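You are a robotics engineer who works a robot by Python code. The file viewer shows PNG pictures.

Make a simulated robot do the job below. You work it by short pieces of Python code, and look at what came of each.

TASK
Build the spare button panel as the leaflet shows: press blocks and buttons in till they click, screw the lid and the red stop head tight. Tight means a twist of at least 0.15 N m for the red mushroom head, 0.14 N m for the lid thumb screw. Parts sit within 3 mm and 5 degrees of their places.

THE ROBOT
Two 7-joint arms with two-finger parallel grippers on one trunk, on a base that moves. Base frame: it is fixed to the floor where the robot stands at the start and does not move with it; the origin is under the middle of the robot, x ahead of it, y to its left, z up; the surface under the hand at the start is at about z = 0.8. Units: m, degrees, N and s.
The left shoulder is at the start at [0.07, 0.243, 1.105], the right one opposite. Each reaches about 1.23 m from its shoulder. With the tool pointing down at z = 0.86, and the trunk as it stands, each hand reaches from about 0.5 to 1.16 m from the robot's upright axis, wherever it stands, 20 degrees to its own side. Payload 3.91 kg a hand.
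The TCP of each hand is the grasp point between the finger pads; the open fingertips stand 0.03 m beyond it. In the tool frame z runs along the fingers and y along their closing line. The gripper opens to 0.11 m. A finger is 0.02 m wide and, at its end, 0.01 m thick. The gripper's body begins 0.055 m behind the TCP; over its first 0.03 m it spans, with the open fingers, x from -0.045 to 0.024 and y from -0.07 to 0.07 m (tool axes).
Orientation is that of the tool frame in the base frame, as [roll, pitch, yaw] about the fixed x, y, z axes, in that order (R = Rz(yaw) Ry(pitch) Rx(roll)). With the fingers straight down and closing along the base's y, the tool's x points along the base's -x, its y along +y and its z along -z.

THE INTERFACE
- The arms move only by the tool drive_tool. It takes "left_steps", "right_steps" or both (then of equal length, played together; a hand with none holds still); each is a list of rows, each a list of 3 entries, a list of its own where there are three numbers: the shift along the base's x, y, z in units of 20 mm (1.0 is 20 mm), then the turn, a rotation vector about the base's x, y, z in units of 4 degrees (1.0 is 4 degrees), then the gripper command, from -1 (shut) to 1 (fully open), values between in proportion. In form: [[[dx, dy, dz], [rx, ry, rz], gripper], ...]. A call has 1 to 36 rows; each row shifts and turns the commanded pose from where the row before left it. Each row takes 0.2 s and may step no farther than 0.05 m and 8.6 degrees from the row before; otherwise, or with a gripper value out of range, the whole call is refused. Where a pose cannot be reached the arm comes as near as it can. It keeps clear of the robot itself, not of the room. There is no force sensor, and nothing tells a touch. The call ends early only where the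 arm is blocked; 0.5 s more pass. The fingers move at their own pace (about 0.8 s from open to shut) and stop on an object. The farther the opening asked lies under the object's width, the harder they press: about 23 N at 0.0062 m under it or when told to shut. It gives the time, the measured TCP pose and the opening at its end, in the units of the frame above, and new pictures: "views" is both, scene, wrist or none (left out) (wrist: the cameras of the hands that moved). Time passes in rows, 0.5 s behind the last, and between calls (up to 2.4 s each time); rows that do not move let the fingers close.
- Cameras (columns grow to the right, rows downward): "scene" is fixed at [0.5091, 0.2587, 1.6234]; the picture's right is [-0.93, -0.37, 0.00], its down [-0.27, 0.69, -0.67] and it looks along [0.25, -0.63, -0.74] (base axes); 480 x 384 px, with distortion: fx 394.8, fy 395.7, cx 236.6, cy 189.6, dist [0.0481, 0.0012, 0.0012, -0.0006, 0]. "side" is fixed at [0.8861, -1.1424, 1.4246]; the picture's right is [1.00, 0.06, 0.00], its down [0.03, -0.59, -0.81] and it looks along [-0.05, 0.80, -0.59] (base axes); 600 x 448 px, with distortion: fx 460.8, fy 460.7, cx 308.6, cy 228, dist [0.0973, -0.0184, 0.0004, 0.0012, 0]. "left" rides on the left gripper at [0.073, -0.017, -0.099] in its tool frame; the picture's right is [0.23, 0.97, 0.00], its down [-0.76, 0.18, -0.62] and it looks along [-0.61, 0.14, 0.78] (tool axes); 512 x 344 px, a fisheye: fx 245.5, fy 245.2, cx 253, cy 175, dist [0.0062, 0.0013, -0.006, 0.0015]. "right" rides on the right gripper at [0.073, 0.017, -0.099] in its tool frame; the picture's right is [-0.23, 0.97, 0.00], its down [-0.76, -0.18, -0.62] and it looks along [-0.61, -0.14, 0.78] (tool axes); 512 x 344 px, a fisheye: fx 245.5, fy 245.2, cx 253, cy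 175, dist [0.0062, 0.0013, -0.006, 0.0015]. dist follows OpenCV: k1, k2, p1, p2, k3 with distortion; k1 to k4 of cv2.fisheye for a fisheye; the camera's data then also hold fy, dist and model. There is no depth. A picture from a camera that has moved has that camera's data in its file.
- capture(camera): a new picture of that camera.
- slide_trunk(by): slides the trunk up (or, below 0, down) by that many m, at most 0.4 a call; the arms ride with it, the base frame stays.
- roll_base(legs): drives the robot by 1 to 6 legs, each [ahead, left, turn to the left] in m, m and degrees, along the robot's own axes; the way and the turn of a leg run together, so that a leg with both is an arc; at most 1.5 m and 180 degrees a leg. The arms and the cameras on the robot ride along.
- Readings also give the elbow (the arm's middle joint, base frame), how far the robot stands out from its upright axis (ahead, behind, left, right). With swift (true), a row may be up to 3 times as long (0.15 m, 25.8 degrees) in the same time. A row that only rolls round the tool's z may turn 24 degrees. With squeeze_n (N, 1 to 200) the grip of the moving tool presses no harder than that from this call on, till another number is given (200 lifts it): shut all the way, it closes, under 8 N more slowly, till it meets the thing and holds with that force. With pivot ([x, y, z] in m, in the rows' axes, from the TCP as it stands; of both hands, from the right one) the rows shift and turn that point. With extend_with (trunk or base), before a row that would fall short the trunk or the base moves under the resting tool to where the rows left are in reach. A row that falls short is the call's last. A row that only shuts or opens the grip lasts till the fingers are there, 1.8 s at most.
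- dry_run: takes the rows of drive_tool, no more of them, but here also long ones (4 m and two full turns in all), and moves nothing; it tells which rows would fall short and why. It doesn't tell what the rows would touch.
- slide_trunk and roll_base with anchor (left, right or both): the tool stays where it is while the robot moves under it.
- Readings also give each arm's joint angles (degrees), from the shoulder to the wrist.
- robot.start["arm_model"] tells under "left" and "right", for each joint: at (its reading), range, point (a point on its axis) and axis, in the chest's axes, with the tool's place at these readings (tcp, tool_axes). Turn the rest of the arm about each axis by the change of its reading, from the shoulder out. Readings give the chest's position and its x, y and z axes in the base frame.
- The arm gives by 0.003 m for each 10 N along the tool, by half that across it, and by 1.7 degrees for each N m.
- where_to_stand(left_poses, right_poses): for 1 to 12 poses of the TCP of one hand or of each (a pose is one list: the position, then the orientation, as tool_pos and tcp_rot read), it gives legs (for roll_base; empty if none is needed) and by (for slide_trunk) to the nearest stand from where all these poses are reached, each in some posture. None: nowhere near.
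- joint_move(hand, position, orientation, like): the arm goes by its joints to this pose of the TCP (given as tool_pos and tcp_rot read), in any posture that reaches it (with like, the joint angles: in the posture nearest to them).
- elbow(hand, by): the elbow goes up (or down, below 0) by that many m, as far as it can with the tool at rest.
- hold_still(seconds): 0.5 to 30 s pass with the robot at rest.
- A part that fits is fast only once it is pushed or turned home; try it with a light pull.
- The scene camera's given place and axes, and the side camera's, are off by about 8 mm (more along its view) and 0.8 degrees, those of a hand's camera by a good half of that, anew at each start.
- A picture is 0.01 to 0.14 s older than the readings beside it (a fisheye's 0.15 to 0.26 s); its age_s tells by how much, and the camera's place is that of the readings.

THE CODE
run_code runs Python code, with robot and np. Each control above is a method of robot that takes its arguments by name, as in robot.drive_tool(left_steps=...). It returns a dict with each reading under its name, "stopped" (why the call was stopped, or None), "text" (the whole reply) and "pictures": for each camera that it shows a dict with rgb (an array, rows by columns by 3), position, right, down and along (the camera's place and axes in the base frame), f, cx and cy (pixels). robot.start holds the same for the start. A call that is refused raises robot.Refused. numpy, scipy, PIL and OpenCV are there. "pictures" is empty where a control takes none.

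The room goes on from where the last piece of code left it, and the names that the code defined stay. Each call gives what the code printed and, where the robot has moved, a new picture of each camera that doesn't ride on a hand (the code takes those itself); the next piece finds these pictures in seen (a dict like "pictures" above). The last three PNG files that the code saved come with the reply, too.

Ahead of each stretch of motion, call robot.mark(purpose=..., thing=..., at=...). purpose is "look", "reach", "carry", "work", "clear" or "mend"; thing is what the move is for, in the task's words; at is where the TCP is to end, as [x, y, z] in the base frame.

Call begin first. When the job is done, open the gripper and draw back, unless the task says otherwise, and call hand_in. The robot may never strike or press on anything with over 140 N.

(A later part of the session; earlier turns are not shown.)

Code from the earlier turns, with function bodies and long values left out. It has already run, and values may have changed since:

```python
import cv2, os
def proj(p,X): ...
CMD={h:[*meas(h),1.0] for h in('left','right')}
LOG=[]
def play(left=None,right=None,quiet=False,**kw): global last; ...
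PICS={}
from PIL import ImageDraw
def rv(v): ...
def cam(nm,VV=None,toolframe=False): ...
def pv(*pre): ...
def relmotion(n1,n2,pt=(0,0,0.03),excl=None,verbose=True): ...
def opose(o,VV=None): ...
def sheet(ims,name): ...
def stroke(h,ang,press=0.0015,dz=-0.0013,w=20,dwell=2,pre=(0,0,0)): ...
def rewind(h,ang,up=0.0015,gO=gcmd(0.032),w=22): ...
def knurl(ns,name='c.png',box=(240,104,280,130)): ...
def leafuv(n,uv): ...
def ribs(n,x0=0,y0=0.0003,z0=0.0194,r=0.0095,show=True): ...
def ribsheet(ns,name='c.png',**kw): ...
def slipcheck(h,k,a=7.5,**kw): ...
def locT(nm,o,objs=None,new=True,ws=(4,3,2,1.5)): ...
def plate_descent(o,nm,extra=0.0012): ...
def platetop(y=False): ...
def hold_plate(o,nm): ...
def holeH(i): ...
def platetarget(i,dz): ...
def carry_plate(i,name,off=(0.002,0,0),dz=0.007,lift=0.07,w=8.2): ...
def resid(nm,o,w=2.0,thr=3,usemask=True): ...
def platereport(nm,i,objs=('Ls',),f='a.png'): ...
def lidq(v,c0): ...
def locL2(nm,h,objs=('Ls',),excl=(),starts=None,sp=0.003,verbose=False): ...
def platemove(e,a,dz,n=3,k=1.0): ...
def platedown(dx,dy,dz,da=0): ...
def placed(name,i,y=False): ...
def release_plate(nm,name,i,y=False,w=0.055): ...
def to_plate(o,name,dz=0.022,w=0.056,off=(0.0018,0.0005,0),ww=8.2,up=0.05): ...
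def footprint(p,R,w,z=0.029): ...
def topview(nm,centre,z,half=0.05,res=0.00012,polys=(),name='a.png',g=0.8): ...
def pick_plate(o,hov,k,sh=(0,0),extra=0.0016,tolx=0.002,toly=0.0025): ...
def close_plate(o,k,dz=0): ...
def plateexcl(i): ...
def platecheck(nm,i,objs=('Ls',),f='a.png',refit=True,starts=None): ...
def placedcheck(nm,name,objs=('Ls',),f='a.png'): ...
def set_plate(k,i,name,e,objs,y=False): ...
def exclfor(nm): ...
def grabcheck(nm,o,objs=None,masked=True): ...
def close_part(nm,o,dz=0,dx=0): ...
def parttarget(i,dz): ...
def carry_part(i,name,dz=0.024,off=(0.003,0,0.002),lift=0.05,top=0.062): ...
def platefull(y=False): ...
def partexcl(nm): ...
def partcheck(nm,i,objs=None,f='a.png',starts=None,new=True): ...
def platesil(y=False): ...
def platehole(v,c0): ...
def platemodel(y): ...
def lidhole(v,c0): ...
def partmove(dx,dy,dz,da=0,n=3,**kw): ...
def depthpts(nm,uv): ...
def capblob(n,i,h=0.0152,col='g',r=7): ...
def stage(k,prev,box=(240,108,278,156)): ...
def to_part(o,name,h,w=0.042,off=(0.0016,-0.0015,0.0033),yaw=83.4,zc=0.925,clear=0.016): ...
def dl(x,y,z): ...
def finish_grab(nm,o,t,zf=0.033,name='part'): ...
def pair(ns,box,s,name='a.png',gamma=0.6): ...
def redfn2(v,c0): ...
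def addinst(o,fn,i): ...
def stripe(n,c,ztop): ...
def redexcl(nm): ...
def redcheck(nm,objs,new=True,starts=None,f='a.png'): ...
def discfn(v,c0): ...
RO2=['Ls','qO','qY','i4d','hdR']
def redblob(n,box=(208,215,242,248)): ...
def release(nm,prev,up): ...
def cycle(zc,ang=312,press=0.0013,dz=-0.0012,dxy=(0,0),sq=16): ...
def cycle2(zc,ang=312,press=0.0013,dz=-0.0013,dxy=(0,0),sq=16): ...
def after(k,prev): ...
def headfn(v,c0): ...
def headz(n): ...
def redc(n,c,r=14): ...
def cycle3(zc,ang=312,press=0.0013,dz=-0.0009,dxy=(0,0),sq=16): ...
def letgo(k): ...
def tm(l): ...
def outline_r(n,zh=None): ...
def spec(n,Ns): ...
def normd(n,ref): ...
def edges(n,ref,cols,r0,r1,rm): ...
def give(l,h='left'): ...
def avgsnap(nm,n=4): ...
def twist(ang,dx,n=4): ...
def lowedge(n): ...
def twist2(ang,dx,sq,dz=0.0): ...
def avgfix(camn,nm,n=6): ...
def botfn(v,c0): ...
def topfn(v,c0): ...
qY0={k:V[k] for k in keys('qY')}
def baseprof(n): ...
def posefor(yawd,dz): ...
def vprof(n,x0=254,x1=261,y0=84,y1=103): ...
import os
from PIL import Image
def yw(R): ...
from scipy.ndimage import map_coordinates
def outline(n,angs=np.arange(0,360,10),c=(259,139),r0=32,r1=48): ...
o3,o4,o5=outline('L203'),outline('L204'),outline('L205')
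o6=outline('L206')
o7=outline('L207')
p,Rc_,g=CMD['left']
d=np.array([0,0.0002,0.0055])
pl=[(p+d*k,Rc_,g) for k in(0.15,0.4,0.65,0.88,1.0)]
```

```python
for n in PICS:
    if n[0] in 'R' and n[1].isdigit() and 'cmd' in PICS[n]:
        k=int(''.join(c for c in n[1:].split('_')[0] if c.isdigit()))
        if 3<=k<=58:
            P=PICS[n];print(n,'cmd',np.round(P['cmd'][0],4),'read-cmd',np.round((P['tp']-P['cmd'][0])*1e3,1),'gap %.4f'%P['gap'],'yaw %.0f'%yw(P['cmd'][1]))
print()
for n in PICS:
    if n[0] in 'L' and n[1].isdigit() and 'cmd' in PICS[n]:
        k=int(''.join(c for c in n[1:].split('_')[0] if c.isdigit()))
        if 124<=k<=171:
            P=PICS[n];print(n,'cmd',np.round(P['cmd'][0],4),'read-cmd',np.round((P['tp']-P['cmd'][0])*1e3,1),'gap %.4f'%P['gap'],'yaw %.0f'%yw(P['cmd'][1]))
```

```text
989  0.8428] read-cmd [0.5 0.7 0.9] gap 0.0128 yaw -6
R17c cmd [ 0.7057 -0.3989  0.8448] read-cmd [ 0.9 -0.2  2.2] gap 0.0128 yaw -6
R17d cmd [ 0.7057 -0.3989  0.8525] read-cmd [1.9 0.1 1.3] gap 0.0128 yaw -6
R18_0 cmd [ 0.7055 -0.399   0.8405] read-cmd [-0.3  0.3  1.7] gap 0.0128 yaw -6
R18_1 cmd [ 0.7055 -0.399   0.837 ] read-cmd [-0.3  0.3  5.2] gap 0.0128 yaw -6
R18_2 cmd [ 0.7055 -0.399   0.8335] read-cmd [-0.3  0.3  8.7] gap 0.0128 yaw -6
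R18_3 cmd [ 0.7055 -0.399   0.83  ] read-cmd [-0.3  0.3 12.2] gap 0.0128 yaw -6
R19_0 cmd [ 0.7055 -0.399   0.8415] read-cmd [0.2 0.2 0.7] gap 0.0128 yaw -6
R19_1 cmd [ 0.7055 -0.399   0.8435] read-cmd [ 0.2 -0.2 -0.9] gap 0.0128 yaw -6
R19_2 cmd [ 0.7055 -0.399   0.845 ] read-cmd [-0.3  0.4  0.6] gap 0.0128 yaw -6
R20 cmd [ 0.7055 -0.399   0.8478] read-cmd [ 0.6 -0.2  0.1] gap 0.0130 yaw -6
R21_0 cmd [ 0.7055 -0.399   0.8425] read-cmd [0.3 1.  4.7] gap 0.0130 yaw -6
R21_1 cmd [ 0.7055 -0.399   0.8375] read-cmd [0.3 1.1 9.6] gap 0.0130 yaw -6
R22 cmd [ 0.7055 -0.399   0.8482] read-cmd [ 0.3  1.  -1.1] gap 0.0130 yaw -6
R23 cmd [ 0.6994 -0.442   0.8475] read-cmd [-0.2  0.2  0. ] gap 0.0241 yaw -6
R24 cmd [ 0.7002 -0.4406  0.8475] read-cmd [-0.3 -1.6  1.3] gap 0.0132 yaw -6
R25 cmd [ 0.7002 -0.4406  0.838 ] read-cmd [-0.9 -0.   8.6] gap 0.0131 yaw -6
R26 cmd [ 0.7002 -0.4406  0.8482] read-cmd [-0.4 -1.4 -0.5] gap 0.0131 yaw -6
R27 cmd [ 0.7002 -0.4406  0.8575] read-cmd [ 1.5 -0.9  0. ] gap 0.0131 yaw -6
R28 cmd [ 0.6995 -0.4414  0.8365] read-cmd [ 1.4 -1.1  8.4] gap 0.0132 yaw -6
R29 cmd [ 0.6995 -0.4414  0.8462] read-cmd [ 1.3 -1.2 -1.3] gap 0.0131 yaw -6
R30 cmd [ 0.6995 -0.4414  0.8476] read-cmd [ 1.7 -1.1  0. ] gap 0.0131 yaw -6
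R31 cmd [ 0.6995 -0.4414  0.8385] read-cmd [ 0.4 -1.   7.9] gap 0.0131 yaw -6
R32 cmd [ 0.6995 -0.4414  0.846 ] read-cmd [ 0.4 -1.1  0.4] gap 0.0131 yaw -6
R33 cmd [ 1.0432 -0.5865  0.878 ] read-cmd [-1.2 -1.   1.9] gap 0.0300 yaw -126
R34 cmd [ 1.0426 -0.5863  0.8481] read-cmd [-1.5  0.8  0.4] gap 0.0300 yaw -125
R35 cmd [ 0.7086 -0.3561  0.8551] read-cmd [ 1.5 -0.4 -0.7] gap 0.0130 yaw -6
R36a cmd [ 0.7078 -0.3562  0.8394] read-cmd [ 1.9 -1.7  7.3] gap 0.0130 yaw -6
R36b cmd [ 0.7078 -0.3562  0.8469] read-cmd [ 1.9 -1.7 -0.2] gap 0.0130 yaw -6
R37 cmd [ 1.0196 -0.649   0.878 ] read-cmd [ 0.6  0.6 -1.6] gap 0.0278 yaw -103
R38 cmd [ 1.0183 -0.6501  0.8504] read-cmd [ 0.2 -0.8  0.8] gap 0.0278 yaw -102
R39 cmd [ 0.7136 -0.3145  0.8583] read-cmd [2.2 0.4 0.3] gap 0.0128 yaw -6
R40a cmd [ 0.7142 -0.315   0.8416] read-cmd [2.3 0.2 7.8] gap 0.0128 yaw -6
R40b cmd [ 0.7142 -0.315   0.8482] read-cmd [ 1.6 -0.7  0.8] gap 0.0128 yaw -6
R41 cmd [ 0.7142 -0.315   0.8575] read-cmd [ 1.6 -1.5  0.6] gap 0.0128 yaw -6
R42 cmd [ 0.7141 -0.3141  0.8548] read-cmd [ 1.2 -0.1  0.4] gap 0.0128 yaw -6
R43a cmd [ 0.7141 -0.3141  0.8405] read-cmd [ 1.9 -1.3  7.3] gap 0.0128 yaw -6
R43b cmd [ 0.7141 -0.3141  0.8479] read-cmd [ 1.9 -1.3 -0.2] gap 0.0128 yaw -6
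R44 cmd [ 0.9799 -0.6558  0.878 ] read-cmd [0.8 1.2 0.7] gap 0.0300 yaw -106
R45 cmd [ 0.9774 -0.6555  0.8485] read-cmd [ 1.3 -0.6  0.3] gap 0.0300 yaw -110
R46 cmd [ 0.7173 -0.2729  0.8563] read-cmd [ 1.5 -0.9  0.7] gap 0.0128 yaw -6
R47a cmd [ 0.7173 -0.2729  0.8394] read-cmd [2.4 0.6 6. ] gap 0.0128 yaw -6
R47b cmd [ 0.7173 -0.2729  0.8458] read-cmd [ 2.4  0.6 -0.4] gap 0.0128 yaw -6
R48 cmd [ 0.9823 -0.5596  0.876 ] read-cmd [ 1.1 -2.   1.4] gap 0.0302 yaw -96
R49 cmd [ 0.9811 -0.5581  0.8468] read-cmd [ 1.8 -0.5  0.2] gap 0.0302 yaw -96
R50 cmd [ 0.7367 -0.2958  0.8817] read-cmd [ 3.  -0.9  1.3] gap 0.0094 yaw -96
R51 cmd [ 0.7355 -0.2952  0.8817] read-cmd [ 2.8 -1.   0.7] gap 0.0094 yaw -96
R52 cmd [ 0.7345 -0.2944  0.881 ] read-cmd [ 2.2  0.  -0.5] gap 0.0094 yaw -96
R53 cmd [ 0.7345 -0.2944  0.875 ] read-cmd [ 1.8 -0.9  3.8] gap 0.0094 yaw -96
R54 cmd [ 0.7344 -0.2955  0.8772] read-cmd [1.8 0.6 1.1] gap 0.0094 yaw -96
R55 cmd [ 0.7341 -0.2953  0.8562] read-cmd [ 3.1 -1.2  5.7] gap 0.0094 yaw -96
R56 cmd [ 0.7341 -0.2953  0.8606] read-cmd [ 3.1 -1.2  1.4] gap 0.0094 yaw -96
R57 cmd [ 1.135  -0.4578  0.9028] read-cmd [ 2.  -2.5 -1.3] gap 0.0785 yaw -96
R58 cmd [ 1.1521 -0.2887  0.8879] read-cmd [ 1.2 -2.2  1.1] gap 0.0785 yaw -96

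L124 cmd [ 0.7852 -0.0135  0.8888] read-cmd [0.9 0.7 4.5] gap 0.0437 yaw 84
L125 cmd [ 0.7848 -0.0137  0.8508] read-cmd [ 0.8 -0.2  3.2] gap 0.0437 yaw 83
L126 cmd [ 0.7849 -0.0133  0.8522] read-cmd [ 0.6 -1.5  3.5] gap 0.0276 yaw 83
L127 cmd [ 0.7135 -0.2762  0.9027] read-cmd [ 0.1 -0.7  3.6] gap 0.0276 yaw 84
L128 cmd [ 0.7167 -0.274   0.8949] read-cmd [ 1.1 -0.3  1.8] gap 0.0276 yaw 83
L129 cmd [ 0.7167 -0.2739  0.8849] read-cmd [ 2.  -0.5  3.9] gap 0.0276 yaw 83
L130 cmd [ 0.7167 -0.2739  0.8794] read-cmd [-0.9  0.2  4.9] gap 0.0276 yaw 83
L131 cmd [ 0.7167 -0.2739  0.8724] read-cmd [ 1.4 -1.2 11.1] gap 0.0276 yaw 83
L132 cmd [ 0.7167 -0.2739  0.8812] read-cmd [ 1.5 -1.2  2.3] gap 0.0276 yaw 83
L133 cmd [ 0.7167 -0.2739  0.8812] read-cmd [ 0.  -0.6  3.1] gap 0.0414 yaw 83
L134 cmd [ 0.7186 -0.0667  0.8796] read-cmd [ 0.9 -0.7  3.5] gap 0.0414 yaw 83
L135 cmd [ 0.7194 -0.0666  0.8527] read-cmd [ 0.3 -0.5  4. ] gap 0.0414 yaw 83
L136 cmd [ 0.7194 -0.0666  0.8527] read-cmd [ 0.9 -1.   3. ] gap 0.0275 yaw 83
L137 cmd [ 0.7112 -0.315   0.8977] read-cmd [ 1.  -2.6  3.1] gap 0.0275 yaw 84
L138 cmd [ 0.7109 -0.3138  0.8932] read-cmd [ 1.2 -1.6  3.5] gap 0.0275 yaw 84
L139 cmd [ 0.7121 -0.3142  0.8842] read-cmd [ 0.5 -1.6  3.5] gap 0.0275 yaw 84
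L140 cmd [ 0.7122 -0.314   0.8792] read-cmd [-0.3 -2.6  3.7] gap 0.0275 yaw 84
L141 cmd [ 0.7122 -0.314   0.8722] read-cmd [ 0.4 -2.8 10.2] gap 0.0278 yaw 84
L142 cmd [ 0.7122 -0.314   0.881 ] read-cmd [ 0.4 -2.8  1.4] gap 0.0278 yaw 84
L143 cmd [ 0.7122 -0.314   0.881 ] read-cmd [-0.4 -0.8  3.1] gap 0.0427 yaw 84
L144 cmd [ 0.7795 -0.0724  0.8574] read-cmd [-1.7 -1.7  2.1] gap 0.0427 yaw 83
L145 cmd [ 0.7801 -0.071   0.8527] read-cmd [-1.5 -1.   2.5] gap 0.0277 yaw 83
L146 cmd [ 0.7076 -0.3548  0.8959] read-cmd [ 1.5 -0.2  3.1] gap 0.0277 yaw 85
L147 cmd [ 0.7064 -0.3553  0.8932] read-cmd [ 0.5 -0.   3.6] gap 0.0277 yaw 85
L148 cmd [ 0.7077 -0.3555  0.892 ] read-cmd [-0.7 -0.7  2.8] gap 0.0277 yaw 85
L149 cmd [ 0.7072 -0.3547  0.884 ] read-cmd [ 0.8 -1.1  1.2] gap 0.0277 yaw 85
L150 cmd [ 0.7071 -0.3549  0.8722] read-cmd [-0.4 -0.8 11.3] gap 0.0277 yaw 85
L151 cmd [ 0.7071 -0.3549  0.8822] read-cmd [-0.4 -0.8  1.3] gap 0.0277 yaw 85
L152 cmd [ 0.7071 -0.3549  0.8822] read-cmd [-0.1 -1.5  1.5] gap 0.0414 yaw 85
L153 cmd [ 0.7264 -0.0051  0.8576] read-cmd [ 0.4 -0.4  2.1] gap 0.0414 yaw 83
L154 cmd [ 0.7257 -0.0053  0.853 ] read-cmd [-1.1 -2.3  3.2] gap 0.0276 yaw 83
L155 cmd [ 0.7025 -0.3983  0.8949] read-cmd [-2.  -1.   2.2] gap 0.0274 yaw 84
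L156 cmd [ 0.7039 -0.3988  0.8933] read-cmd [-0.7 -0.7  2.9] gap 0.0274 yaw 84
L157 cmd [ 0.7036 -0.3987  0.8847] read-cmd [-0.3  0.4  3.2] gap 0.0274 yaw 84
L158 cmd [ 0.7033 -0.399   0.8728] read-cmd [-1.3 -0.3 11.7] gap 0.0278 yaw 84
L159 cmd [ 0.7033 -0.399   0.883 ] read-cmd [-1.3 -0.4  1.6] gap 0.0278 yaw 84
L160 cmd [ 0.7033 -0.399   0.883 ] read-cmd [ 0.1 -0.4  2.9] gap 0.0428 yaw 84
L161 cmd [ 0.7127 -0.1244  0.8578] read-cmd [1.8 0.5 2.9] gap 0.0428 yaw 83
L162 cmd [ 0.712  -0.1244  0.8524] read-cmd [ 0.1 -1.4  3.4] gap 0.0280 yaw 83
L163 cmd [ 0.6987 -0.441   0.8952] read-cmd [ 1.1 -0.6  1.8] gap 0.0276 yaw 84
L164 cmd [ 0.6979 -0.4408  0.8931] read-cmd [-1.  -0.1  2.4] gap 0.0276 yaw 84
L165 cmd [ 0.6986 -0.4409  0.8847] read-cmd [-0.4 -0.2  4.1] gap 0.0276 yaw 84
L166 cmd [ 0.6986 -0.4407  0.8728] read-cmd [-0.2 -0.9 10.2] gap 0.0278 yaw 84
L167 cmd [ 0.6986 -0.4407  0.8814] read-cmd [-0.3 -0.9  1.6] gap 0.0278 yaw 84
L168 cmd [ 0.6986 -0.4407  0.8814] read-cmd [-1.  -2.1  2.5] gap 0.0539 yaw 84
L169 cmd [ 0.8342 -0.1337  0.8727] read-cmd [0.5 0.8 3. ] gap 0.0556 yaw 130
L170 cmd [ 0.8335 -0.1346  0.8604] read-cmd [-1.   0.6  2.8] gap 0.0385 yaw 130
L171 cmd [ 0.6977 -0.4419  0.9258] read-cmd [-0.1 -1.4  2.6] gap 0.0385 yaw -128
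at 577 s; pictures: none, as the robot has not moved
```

```python
for n in PICS:
    if n[0] in 'R' and n[1].isdigit() and 'cmd' in PICS[n]:
        k=int(''.join(c for c in n[1:].split('_')[0] if c.isdigit()))
        if 3<=k<=17:
            P=PICS[n];print(n,'cmd',np.round(P['cmd'][0],4),'read-cmd',np.round((P['tp']-P['cmd'][0])*1e3,1),'gap %.4f'%P['gap'],'yaw %.0f'%yw(P['cmd'][1]))
print(len(LOG),LOG[0].keys())
for r in LOG:
    if 20<r['time_s']<110: print(r['time_s'],r['right_tool_pos'],r['right_finger_gap'])
```

```text
R3 cmd [ 0.864  -0.5497  0.8445] read-cmd [-0.9  0.3  0.3] gap 0.0285 yaw -37
R4 cmd [ 0.864  -0.5497  0.8445] read-cmd [-1.1  0.7  0.8] gap 0.0133 yaw -37
R5 cmd [ 0.6932 -0.4455  0.925 ] read-cmd [-1.5  0.8  0.5] gap 0.0132 yaw -6
R6 cmd [ 0.6932 -0.4455  0.925 ] read-cmd [-1.5  0.8  0.5] gap 0.0132 yaw -6
R7 cmd [ 0.6998 -0.4423  0.8507] read-cmd [-0.1 -0.1  2.1] gap 0.0132 yaw -6
R8 cmd [ 0.6998 -0.4423  0.8507] read-cmd [-0.3 -0.2  2.4] gap 0.0132 yaw -6
R9 cmd [ 0.7006 -0.4418  0.8357] read-cmd [-0.6 -1.   7.8] gap 0.0132 yaw -6
R10 cmd [ 0.7006 -0.4418  0.8327] read-cmd [-0.6 -1.  10.8] gap 0.0132 yaw -6
R11 cmd [ 0.7006 -0.4418  0.8437] read-cmd [-0.1  0.8  0.3] gap 0.0132 yaw -6
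R12 cmd [ 0.8595 -0.5981  0.8444] read-cmd [ 1.1 -1.8  2. ] gap 0.0250 yaw -106
R13 cmd [ 0.8595 -0.5981  0.8444] read-cmd [ 1.3 -1.8  2.1] gap 0.0250 yaw -106
R14 cmd [ 0.838  -0.6194  0.8794] read-cmd [-0.2 -1.2  0.1] gap 0.0340 yaw -109
R15 cmd [ 0.8355 -0.62    0.8446] read-cmd [-0.4 -2.4  1.2] gap 0.0340 yaw -108
R16 cmd [ 0.7055 -0.3982  0.8517] read-cmd [0.  0.3 2.4] gap 0.0128 yaw -6
R17a cmd [ 0.7057 -0.3989  0.8342] read-cmd [-0.1  1.5  9.9] gap 0.0128 yaw -6
R17b cmd [ 0.7057 -0.3989  0.8428] read-cmd [0.5 0.7 0.9] gap 0.0128 yaw -6
R17c cmd [ 0.7057 -0.3989  0.8448] read-cmd [ 0.9 -0.2  2.2] gap 0.0128 yaw -6
R17d cmd [ 0.7057 -0.3989  0.8525] read-cmd [1.9 0.1 1.3] gap 0.0128 yaw -6
268 dict_keys(['stopped', 'text', 'time_s', 'left_tool_pos', 'left_tcp_rot', 'left_finger_gap', 'left_joint angles', 'left_elbow', 'right_tool_pos', 'right_tcp_rot', 'right_finger_gap', 'right_joint angles', 'right_elbow', "left joints allow a turn about the tool's z of", 'trunk travel left (down, up)', 'robot x, y, heading', 'stands out', 'chest position', 'chest axes'])
20.5 [0.8629, -0.549, 0.8453] 0.0133
22.9 [0.6917, -0.4447, 0.9255] 0.0132
24.4 [0.6997, -0.4424, 0.8528] 0.0132
26.2 [0.7, -0.4428, 0.8435] 0.0132
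26.9 [0.7, -0.4428, 0.8435] 0.0132
27.8 [0.7005, -0.441, 0.844] 0.0132
28.6 [0.7005, -0.4421, 0.8433] 0.0241
33.5 [0.8606, -0.5999, 0.8464] 0.025
36.2 [0.8378, -0.6206, 0.8795] 0.034
37.7 [0.8351, -0.6224, 0.8458] 0.034
38.5 [0.8354, -0.6211, 0.8448] 0.0128
43.2 [0.7055, -0.3979, 0.8541] 0.0128
44.5 [0.7056, -0.3974, 0.8441] 0.0128
46.0 [0.7062, -0.3982, 0.8437] 0.0128
46.7 [0.7066, -0.3991, 0.847] 0.0128
47.6 [0.7076, -0.3988, 0.8538] 0.0128
48.7 [0.7052, -0.3987, 0.8422] 0.0128
49.4 [0.7052, -0.3987, 0.8422] 0.0128
50.1 [0.7052, -0.3987, 0.8422] 0.0128
50.8 [0.7052, -0.3987, 0.8422] 0.0128
52.5 [0.7057, -0.3988, 0.8422] 0.0128
53.4 [0.7057, -0.3992, 0.8426] 0.0128
54.3 [0.7052, -0.3986, 0.8456] 0.0128
55.0 [0.7061, -0.3987, 0.845] 0.0128
55.6 [0.7065, -0.3998, 0.8419] 0.0191
56.3 [0.7062, -0.3994, 0.8481] 0.0188
57.1 [0.7061, -0.3992, 0.8479] 0.013
58.0 [0.7058, -0.398, 0.8472] 0.013
58.9 [0.7058, -0.3979, 0.8471] 0.013
60.6 [0.7058, -0.398, 0.8471] 0.013
61.2 [0.7052, -0.4003, 0.8496] 0.0241
63.3 [0.6992, -0.4418, 0.8475] 0.0241
64.0 [0.6999, -0.442, 0.849] 0.0241
64.9 [0.6999, -0.4422, 0.8488] 0.0132
66.0 [0.6993, -0.4406, 0.8466] 0.0131
67.5 [0.6998, -0.442, 0.8477] 0.0131
68.5 [0.7017, -0.4415, 0.8575] 0.0131
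70.2 [0.7009, -0.4425, 0.8449] 0.0132
71.9 [0.7008, -0.4426, 0.8449] 0.0131
72.8 [0.7012, -0.4425, 0.8476] 0.0131
73.6 [0.6994, -0.4414, 0.8577] 0.0131
75.1 [0.6999, -0.4424, 0.8464] 0.0131
76.6 [0.6999, -0.4425, 0.8464] 0.0131
77.2 [0.7003, -0.4419, 0.8482] 0.024
82.3 [1.042, -0.5875, 0.8799] 0.03
83.8 [1.0411, -0.5855, 0.8485] 0.03
84.6 [1.0411, -0.5858, 0.849] 0.013
90.3 [0.7101, -0.3565, 0.8544] 0.013
91.8 [0.7097, -0.3579, 0.8467] 0.013
93.3 [0.7097, -0.3579, 0.8467] 0.013
94.1 [0.7089, -0.3565, 0.8456] 0.0239
99.0 [1.0202, -0.6484, 0.8764] 0.0278
100.3 [1.0185, -0.6509, 0.8512] 0.0278
101.6 [1.02, -0.6505, 0.8506] 0.0128
107.1 [0.7158, -0.3141, 0.8586] 0.0128
108.5 [0.7165, -0.3148, 0.8494] 0.0128
at 577 s; pictures: none, as the robot has not moved
```

```python
ex=[(190,60,330,200)]
for grp in (['L129','L130','L131','L132','L133'],['L139','L140','L141','L142','L143'],['L149','L150','L151','L152'],['L157','L158','L159','L160'],['L164','L165','L166','L167','L168']):
    for a,b in zip(grp,grp[1:]):
        print('cmd dz %.1f'%((PICS[b]['cmd'][0][2]-PICS[a]['cmd'][0][2])*1e3),end=' ');relmotion(a,b,excl=ex)
    print()
pair(['L166','L167','L168'],(205,75,315,175),4.8,'a.png',gamma=0.8)
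```

```text
cmd dz -5.5 rel L129 L130 mm [ 0.09 -0.32 -4.09] deg [ 0.26  0.54 -0.08] n 54 med 0.175
cmd dz -7.0 rel L130 L131 mm [ 0.02 -0.04 -0.69] deg [ 0.03 -0.17  0.01] n 99 med 0.103
cmd dz 8.8 rel L131 L132 mm [ 0.04 -0.   -0.05] deg [ 0.08  0.1  -0.04] n 92 med 0.078
cmd dz 0.0 rel L132 L133 mm [0.02 0.23 1.75] deg [-0.08 -0.08  0.06] n 58 med 0.217

cmd dz -5.0 rel L139 L140 mm [ 0.09  0.04 -2.53] deg [-0.09  0.45 -0.  ] n 102 med 0.193
cmd dz -7.0 rel L140 L141 mm [ 0.33  0.16 -0.98] deg [0.02 0.31 0.06] n 84 med 0.167
cmd dz 8.8 rel L141 L142 mm [-0.01  0.01  0.  ] deg [ 0.01  0.04 -0.01] n 128 med 0.038
cmd dz 0.0 rel L142 L143 mm [-0.28  0.73  0.45] deg [ 0.14 -0.53  0.13] n 76 med 0.165

cmd dz -11.8 rel L149 L150 mm [-0.07  0.04 -2.87] deg [-0.07  0.17  0.04] n 69 med 0.362
cmd dz 10.0 rel L150 L151 mm [ 0.    0.03 -0.03] deg [ 0.01  0.11 -0.02] n 100 med 0.094
cmd dz 0.0 rel L151 L152 mm [-0.43 -0.39  1.4 ] deg [ 0.09 -0.3  -0.07] n 72 med 0.245

cmd dz -11.9 rel L157 L158 mm [-0.34  0.27 -3.53] deg [-0.04  0.38 -0.09] n 40 med 0.252
cmd dz 10.2 rel L158 L159 mm [-0.02  0.01  0.1 ] deg [0.07 0.   0.01] n 92 med 0.081
cmd dz 0.0 rel L159 L160 mm [-0.62 -0.8   1.15] deg [-0.22 -0.4  -0.  ] n 55 med 0.444

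cmd dz -8.4 rel L164 L165 mm [ 1.37 -0.54 -5.87] deg [ 0.93  0.89 -0.13] n 15 med 0.374
cmd dz -11.9 rel L165 L166 mm [ 0.47 -0.26 -2.87] deg [0.03 0.56 0.02] n 39 med 0.295
cmd dz 8.6 rel L166 L167 mm [ 0.03 -0.04  0.05] deg [ 0.13 -0.03 -0.05] n 68 med 0.087
cmd dz 0.0 rel L167 L168 mm [-0.57 -0.57  2.05] deg [ 0.04 -0.39 -0.1 ] n 46 med 0.167
at 577 s; pictures: a.png
```

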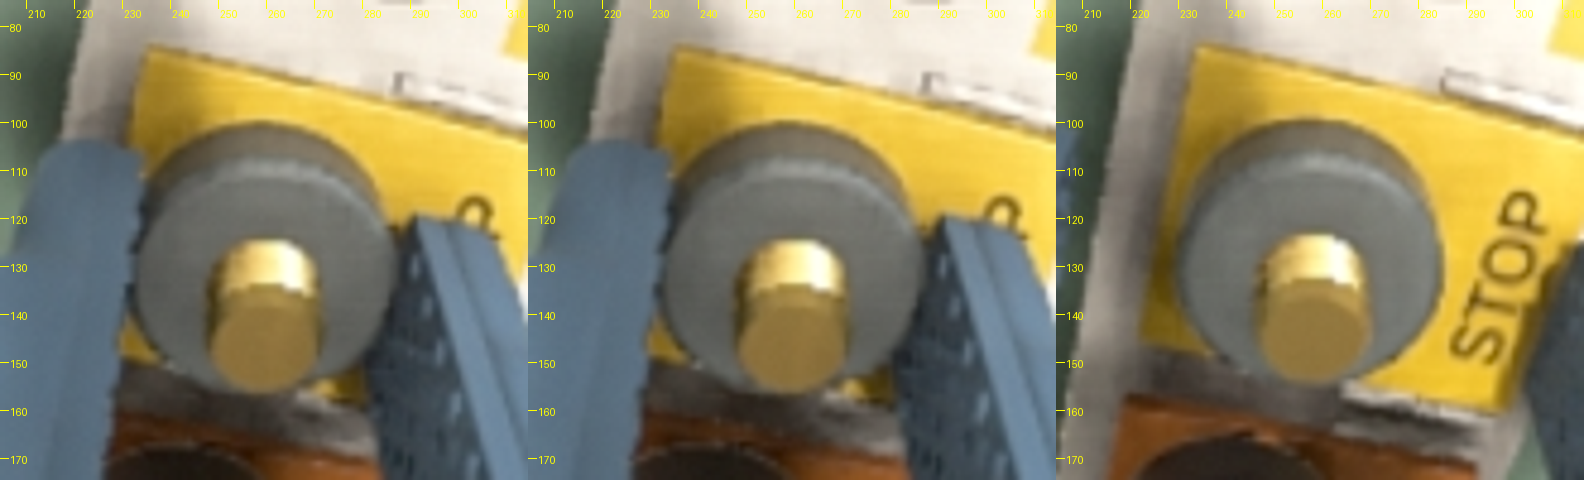

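```python
ns=['L175','L180','L181b','L182b','L183b','L184b','L188','L189','L192','L207']
ims=[]
def rect(n,z,x0=-30,x1=30,y0=-115,y1=-50,s=6,gamma=0.7):
    tL,RL=opose('Ls');xs=np.arange(x0,x1,1/s);ys=np.arange(y1,y0,-1/s)
    X,Y=np.meshgrid(xs,ys);P=np.c_[X.ravel(),Y.ravel(),np.full(X.size,z)]*1e-3@RL.T+tL
    u=proj(cam(n),P);a=PICS[n]['rgb'].astype(np.float32)
    o=cv2.remap(a,u[:,0].reshape(X.shape).astype(np.float32),u[:,1].reshape(X.shape).astype(np.float32),cv2.INTER_CUBIC)
    o=np.clip(o,0,255);o=o/np.percentile(o,97)*255
    return np.clip(255*(np.clip(o,0,255)/255)**gamma,0,255).astype(np.uint8)
print(opose('Ls'),opose('qY'),qY0);pv('qY')
W=Image.new('RGB',(320*5,400*2))
for i,n in enumerate(ns):
    im=Image.fromarray(rect(n,5,-36,28,-110,-30,5));ImageDraw.Draw(im).text((5,5),n,fill=(255,0,0));W.paste(im,(320*(i%5),400*(i//5)))
W.save('a.png')
for n in ['sd168','sd171','sd175','sd180','sd181b','sd182b','sd183b','sd184b','sd188','sd192','sd202','sd203','sd207']: baseprof(n)
```

```text
(array([ 0.7013, -0.3578,  0.8447]), array([[ 0.9941,  0.1087,  0.    ],
       [-0.1087,  0.9941,  0.    ],
       [ 0.    ,  0.    ,  1.    ]])) (array([ 0.6975, -0.4437,  0.8486]), array([[ 0.9957,  0.0927,  0.    ],
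       [-0.0927,  0.9957,  0.    ],
       [ 0.    ,  0.    ,  1.    ]])) {'qY.x': np.float64(0.006009315180022904), 'qY.y': np.float64(-0.0860056305820603), 'qY.c': np.float64(0.13830397418864823), 'qY.z': np.float64(0.0038562856717131114)}
qY x=5.57(0.08) y=-85.85(0.10) c=0.92(0.35) z=3.86(0.00)
sd168 [146, 144, 131, 86, 89, 114, 71, 61, 58, 84, 165, 164, 129, 158] [224.93 234.53  17.57]
sd171 [132, 137, 127, 83, 85, 105, 74, 65, 62, 89, 173, 173, 136, 170] [220.13 227.95 227.93]
sd175 [40, 52, 82, 40, 48, 90, 70, 62, 57, 78, 160, 163, 136, 165] [225.31 233.61 402.91]
sd180 [32, 41, 45, 32, 47, 94, 71, 62, 58, 78, 164, 166, 137, 151] [225.22 234.26 402.38]
sd181b [31, 35, 44, 30, 38, 86, 73, 63, 58, 73, 155, 161, 137, 158] [225.27 234.56 398.07]
sd182b [36, 33, 42, 36, 36, 83, 74, 65, 60, 73, 154, 162, 134, 152] [225.36 234.84 404.15]
sd183b [38, 31, 40, 37, 38, 88, 73, 65, 60, 77, 157, 161, 136, 152] [225.38 234.93 403.02]
sd184b [41, 34, 41, 38, 33, 83, 72, 63, 59, 73, 154, 162, 135, 158] [225.4  235.03 402.67]
sd188 [38, 30, 38, 36, 30, 79, 74, 66, 61, 73, 149, 160, 140, 165] [224.71 235.35 379.34]
sd192 [39, 30, 37, 36, 33, 82, 70, 61, 57, 72, 151, 160, 139, 156] [224.61 235.3  379.43]
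sd202 [26, 24, 34, 28, 46, 81, 64, 58, 57, 91, 142, 147, 133, 166] [226.74 235.   340.99]
sd203 [35, 24, 32, 28, 25, 73, 66, 62, 58, 76, 147, 150, 135, 167] [226.76 235.24 345.24]
sd207 [39, 30, 39, 36, 31, 80, 74, 68, 63, 75, 154, 162, 137, 160] [224.37 235.27 380.43]
at 577 s; pictures: a.png
```

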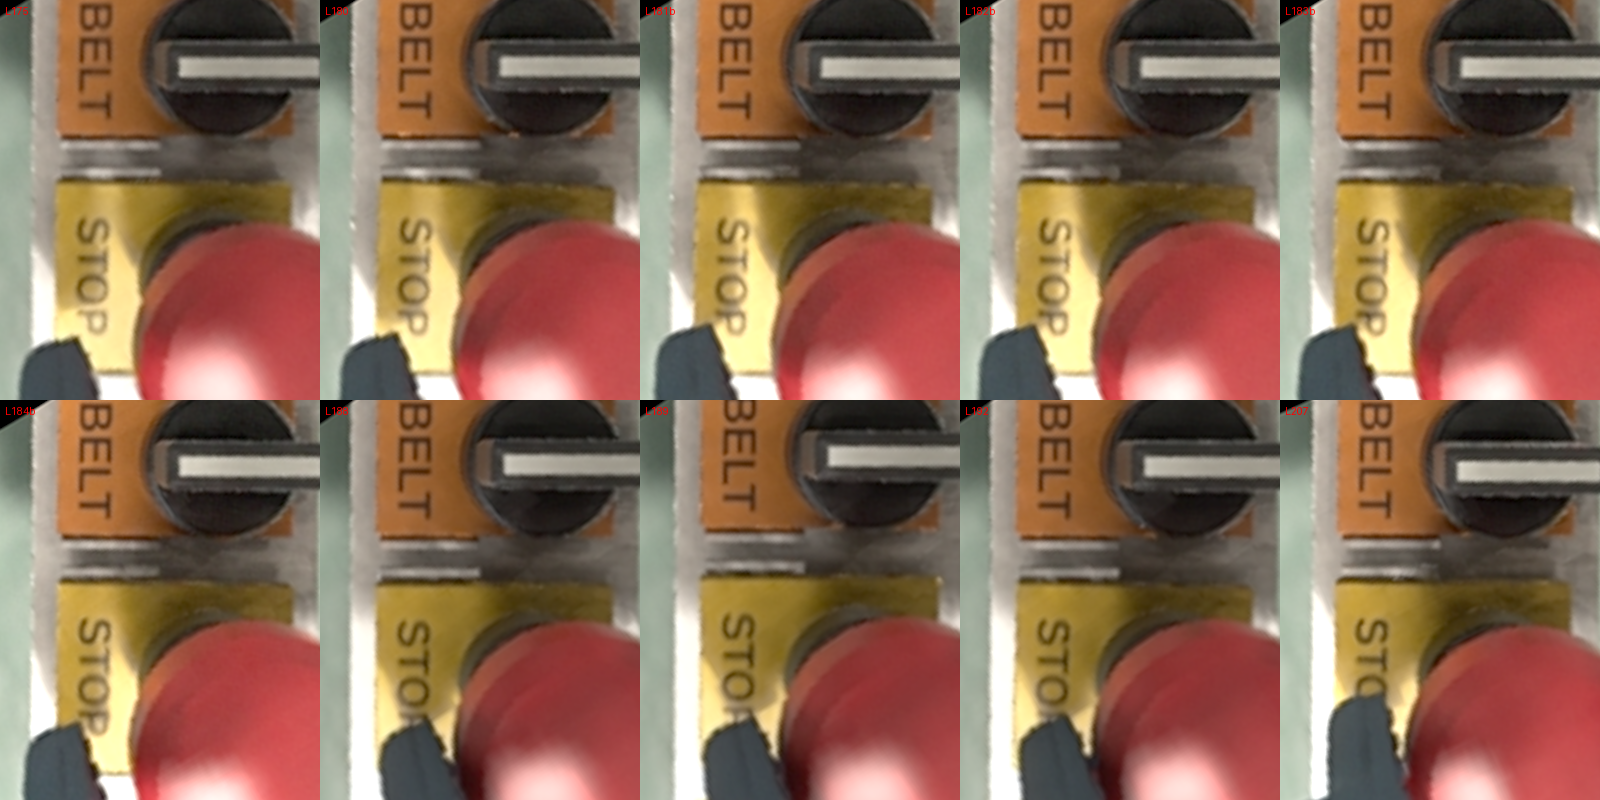

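```python
def edgeang(n,y0,xs,z=5,hw=2.5):
    tL,RL=opose('Ls');a=PICS[n].get('f32',PICS[n]['rgb'].astype(float));lin=(a/255)**2.2
    ch=(lin[...,0]-lin[...,2])/(lin.sum(2)+0.01);out=[]
    for x in xs:
        ys=np.arange(y0-hw,y0+hw,0.1);P=np.c_[np.full(len(ys),x),ys,np.full(len(ys),z)]*1e-3@RL.T+tL;u=proj(cam(n),P)
        v=map_coordinates(ch,[u[:,1],u[:,0]],order=1);g_=np.abs(np.gradient(v));k=np.argmax(g_);lo=max(0,k-10);w=g_[lo:k+11];out.append((w*ys[lo:k+11]).sum()/w.sum())
    c=np.polyfit(xs,out,1);return np.degrees(c[0]),np.polyval(c,0),np.std(out-np.polyval(c,xs))
for n in ['L171','L172','L173','L174','L175','L176','L177','L178','L179','L180','L181a','L181b','L182a','L182b','L183a','L183b','L184a','L184b','L188','L189','L192','L206','L207']:
    xs=np.arange(-21,19,1.0)
    a=edgeang(n,-66.6,xs);b=edgeang(n,-57.3,np.arange(-21,-2,1.0))
    print(n,'yellow %.2f deg at %.2f (%.2f)'%a,' orange %.2f at %.2f (%.2f)'%b,'diff y %.2f'%(a[1]-b[1]))
for r in LOG:
    if 470<r['time_s']<566: print(r['time_s'],r['left_tool_pos'],r['left_tcp_rot'],r['left_finger_gap'])
```

```text
L171 yellow 0.35 deg at -65.98 (0.16)  orange -0.58 at -58.15 (0.10) diff y -7.84
L172 yellow -0.02 deg at -65.61 (0.23)  orange 2.10 at -57.26 (0.54) diff y -8.35
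L173 yellow -0.58 deg at -64.95 (0.13)  orange -0.44 at -56.89 (0.09) diff y -8.06
L174 yellow -1.44 deg at -65.81 (0.24)  orange 1.31 at -57.48 (0.17) diff y -8.33
L175 yellow -1.52 deg at -65.90 (0.21)  orange 0.61 at -57.75 (0.15) diff y -8.14
L176 yellow -2.81 deg at -66.08 (0.22)  orange 0.75 at -57.56 (0.19) diff y -8.52
L177 yellow -4.82 deg at -65.69 (0.53)  orange 0.05 at -55.85 (0.93) diff y -9.84
L178 yellow -5.69 deg at -65.88 (0.53)  orange -1.51 at -56.41 (0.95) diff y -9.46
L179 yellow -2.45 deg at -66.06 (0.27)  orange 1.14 at -57.50 (0.23) diff y -8.56
L180 yellow -2.41 deg at -66.30 (0.24)  orange 1.82 at -57.41 (0.22) diff y -8.89
L181a yellow -2.37 deg at -66.15 (0.28)  orange 1.49 at -57.55 (0.23) diff y -8.59
L181b yellow -1.56 deg at -66.16 (0.33)  orange 0.86 at -57.71 (0.17) diff y -8.45
L182a yellow -2.53 deg at -66.22 (0.23)  orange 0.40 at -57.79 (0.10) diff y -8.43
L182b yellow -1.95 deg at -66.33 (0.23)  orange 0.89 at -57.69 (0.13) diff y -8.64
L183a yellow -2.09 deg at -66.14 (0.25)  orange 0.74 at -57.79 (0.18) diff y -8.35
L183b yellow -1.81 deg at -66.42 (0.29)  orange 1.80 at -57.39 (0.16) diff y -9.03
L184a yellow -1.50 deg at -66.23 (0.20)  orange 0.42 at -57.80 (0.16) diff y -8.43
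L184b yellow -1.68 deg at -66.03 (0.27)  orange 0.86 at -57.64 (0.18) diff y -8.39
L188 yellow -1.24 deg at -66.12 (0.19)  orange 1.18 at -57.68 (0.25) diff y -8.44
L189 yellow -0.57 deg at -64.88 (0.12)  orange 0.90 at -56.31 (0.22) diff y -8.58
L192 yellow -2.19 deg at -66.41 (0.27)  orange 0.41 at -57.88 (0.14) diff y -8.53
L206 yellow -1.40 deg at -66.07 (0.27)  orange 0.44 at -57.72 (0.15) diff y -8.36
L207 yellow -0.50 deg at -65.85 (0.26)  orange 1.52 at -57.31 (0.23) diff y -8.54
470.3 [0.6978, -0.4412, 0.9102] [179.9, 0.0, 52.1] 0.0385
471.6 [0.6978, -0.4413, 0.9099] [179.9, -0.1, 52.1] 0.0385
475.7 [0.6976, -0.4419, 0.9088] [-179.8, 0.0, 102.4] 0.0383
476.6 [0.6968, -0.4424, 0.9084] [-180.0, -0.1, 102.4] 0.0494
480.5 [0.698, -0.4424, 0.9066] [-180.0, 0.4, 54.2] 0.0494
485.6 [0.6974, -0.4427, 0.9078] [179.7, 0.0, 101.9] 0.0385
489.6 [0.6966, -0.4424, 0.9058] [-179.9, -0.2, 54.4] 0.0496
494.4 [0.6979, -0.4433, 0.9049] [-179.9, 0.2, 102.3] 0.0388
495.7 [0.6979, -0.4426, 0.9028] [-179.8, 0.0, 102.4] 0.0498
499.6 [0.698, -0.4427, 0.9026] [-180.0, 0.1, 54.2] 0.0498
504.9 [0.6977, -0.4413, 0.9029] [179.8, -0.1, 102.0] 0.039
505.7 [0.6961, -0.4426, 0.9012] [-179.9, -0.1, 102.0] 0.0501
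509.3 [0.6979, -0.4431, 0.9026] [180.0, 0.1, 54.5] 0.0501
514.7 [0.6972, -0.4432, 0.9002] [180.0, -0.2, 102.0] 0.039
515.5 [0.6979, -0.4429, 0.8991] [179.9, 0.1, 102.0] 0.0496
519.4 [0.6979, -0.4418, 0.9028] [-179.9, 0.0, 54.3] 0.0496
524.5 [0.6976, -0.4419, 0.9026] [179.9, 0.1, 102.1] 0.0384
525.3 [0.697, -0.443, 0.9004] [180.0, 0.0, 102.1] 0.0504
528.9 [0.6985, -0.4436, 0.9016] [-180.0, 0.3, 54.1] 0.0504
534.2 [0.6988, -0.4434, 0.9017] [179.9, -0.3, 101.6] 0.0383
535.0 [0.699, -0.4433, 0.8993] [180.0, 0.1, 101.9] 0.0503
537.7 [0.697, -0.4429, 0.9023] [179.9, -0.1, 147.0] 0.0384
539.2 [0.6972, -0.443, 0.9023] [179.8, -0.2, 127.2] 0.0384
540.7 [0.6972, -0.443, 0.9023] [180.0, -0.2, 117.4] 0.0387
542.2 [0.6972, -0.4426, 0.9023] [179.9, 0.0, 105.2] 0.0387
543.5 [0.6969, -0.4429, 0.9029] [179.8, -0.2, 104.8] 0.0387
544.8 [0.6957, -0.4428, 0.9172] [179.9, 0.2, 104.8] 0.0382
546.5 [0.6975, -0.443, 0.9056] [179.9, 0.1, 104.8] 0.0382
548.4 [0.6968, -0.4409, 0.9003] [179.8, 0.5, 104.7] 0.0382
550.1 [0.6967, -0.4406, 0.9007] [179.8, 0.5, 104.7] 0.0382
551.2 [0.697, -0.441, 0.9022] [179.8, 0.5, 104.7] 0.0382
552.7 [0.6957, -0.4411, 0.9266] [179.8, 0.2, 104.9] 0.0382
554.0 [0.6969, -0.4423, 0.9114] [179.8, 0.2, 104.9] 0.0382
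555.9 [0.6969, -0.4412, 0.9034] [179.6, 0.3, 104.7] 0.0382
557.0 [0.6976, -0.4414, 0.9016] [-180.0, 0.0, 104.8] 0.0382
557.9 [0.6978, -0.4415, 0.9015] [-180.0, 0.0, 104.8] 0.0382
558.8 [0.6977, -0.4417, 0.9013] [179.8, 0.2, 104.8] 0.0382
559.7 [0.699, -0.4427, 0.8986] [179.8, 0.3, 104.8] 0.0383
561.2 [0.6988, -0.4428, 0.8988] [179.8, 0.3, 104.8] 0.0382
562.3 [0.6987, -0.442, 0.9005] [179.9, 0.2, 104.8] 0.0382
565.1 [0.6983, -0.4418, 0.911] [180.0, 0.0, 136.9] 0.0382
at 577 s; pictures: none, as the robot has not moved
```

```python
W=Image.new('RGB',(400*4,480*2))
for i,n in enumerate(['sd171','sd172','sd175','sd184b','sd190','sd195','sdN','sd208']):
    a=np.clip(255*(PICS[n]['rgb']/255.)**0.6,0,255).astype(np.uint8)
    t=Image.fromarray(a).crop((205,213,245,261)).resize((400,480),Image.BICUBIC);ImageDraw.Draw(t).text((5,5),n,fill=(255,255,0));W.paste(t,(400*(i%4),480*(i//4)))
W.save('a.png')
im=Image.fromarray(PICS['LB']['rgb'].astype(np.uint8)).crop((250,0,450,110)).rotate(180).resize((1600,880),Image.BICUBIC);im.save('b.png')
am=robot.start['arm_model']['right'];print(am)
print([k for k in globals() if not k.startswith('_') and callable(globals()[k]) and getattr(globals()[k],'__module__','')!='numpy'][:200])
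```

```text
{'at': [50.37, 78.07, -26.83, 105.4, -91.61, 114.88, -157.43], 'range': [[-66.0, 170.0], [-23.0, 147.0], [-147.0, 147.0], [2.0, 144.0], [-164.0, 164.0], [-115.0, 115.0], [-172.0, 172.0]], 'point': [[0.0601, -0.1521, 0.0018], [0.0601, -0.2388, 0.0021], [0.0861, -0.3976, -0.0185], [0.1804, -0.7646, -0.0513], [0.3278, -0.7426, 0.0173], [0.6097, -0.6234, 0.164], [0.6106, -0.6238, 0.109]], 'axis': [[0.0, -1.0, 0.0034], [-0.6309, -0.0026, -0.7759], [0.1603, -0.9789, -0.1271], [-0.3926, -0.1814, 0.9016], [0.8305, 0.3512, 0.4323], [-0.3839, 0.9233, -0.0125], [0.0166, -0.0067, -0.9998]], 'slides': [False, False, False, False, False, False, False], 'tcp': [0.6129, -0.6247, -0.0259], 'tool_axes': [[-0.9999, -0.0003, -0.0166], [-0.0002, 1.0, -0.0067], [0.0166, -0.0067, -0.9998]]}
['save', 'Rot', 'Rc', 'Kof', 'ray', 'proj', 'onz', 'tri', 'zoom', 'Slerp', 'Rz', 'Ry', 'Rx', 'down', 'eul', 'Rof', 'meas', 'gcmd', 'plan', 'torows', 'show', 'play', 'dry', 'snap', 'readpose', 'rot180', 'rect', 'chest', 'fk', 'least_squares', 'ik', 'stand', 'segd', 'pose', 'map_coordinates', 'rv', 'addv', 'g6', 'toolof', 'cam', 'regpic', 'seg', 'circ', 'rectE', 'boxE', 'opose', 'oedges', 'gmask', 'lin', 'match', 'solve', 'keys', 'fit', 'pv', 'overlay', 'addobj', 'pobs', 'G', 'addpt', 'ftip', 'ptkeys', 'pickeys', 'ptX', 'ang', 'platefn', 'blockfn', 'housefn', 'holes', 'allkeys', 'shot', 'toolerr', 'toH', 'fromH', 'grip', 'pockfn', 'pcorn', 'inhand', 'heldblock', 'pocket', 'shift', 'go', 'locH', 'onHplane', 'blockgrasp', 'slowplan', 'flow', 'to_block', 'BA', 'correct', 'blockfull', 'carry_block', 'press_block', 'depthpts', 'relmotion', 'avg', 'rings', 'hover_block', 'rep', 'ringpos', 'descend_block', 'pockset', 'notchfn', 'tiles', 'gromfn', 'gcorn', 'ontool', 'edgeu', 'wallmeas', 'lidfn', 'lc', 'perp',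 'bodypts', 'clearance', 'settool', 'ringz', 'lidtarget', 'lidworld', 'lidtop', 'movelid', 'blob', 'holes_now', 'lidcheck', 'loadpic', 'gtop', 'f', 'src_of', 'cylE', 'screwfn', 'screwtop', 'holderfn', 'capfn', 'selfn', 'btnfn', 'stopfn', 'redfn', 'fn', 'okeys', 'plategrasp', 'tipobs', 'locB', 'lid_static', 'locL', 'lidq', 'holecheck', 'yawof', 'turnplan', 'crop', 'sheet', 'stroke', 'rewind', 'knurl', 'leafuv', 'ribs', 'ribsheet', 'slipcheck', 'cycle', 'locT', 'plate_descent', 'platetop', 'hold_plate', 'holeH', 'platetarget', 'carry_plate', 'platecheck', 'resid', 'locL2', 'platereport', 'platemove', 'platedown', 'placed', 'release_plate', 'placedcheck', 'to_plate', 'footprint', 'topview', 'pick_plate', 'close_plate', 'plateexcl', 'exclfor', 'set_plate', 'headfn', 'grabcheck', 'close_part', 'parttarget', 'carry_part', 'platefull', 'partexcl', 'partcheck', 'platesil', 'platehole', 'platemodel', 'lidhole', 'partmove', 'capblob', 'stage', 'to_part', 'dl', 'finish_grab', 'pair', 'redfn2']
at 577 s; pictures: a.png, b.png
```

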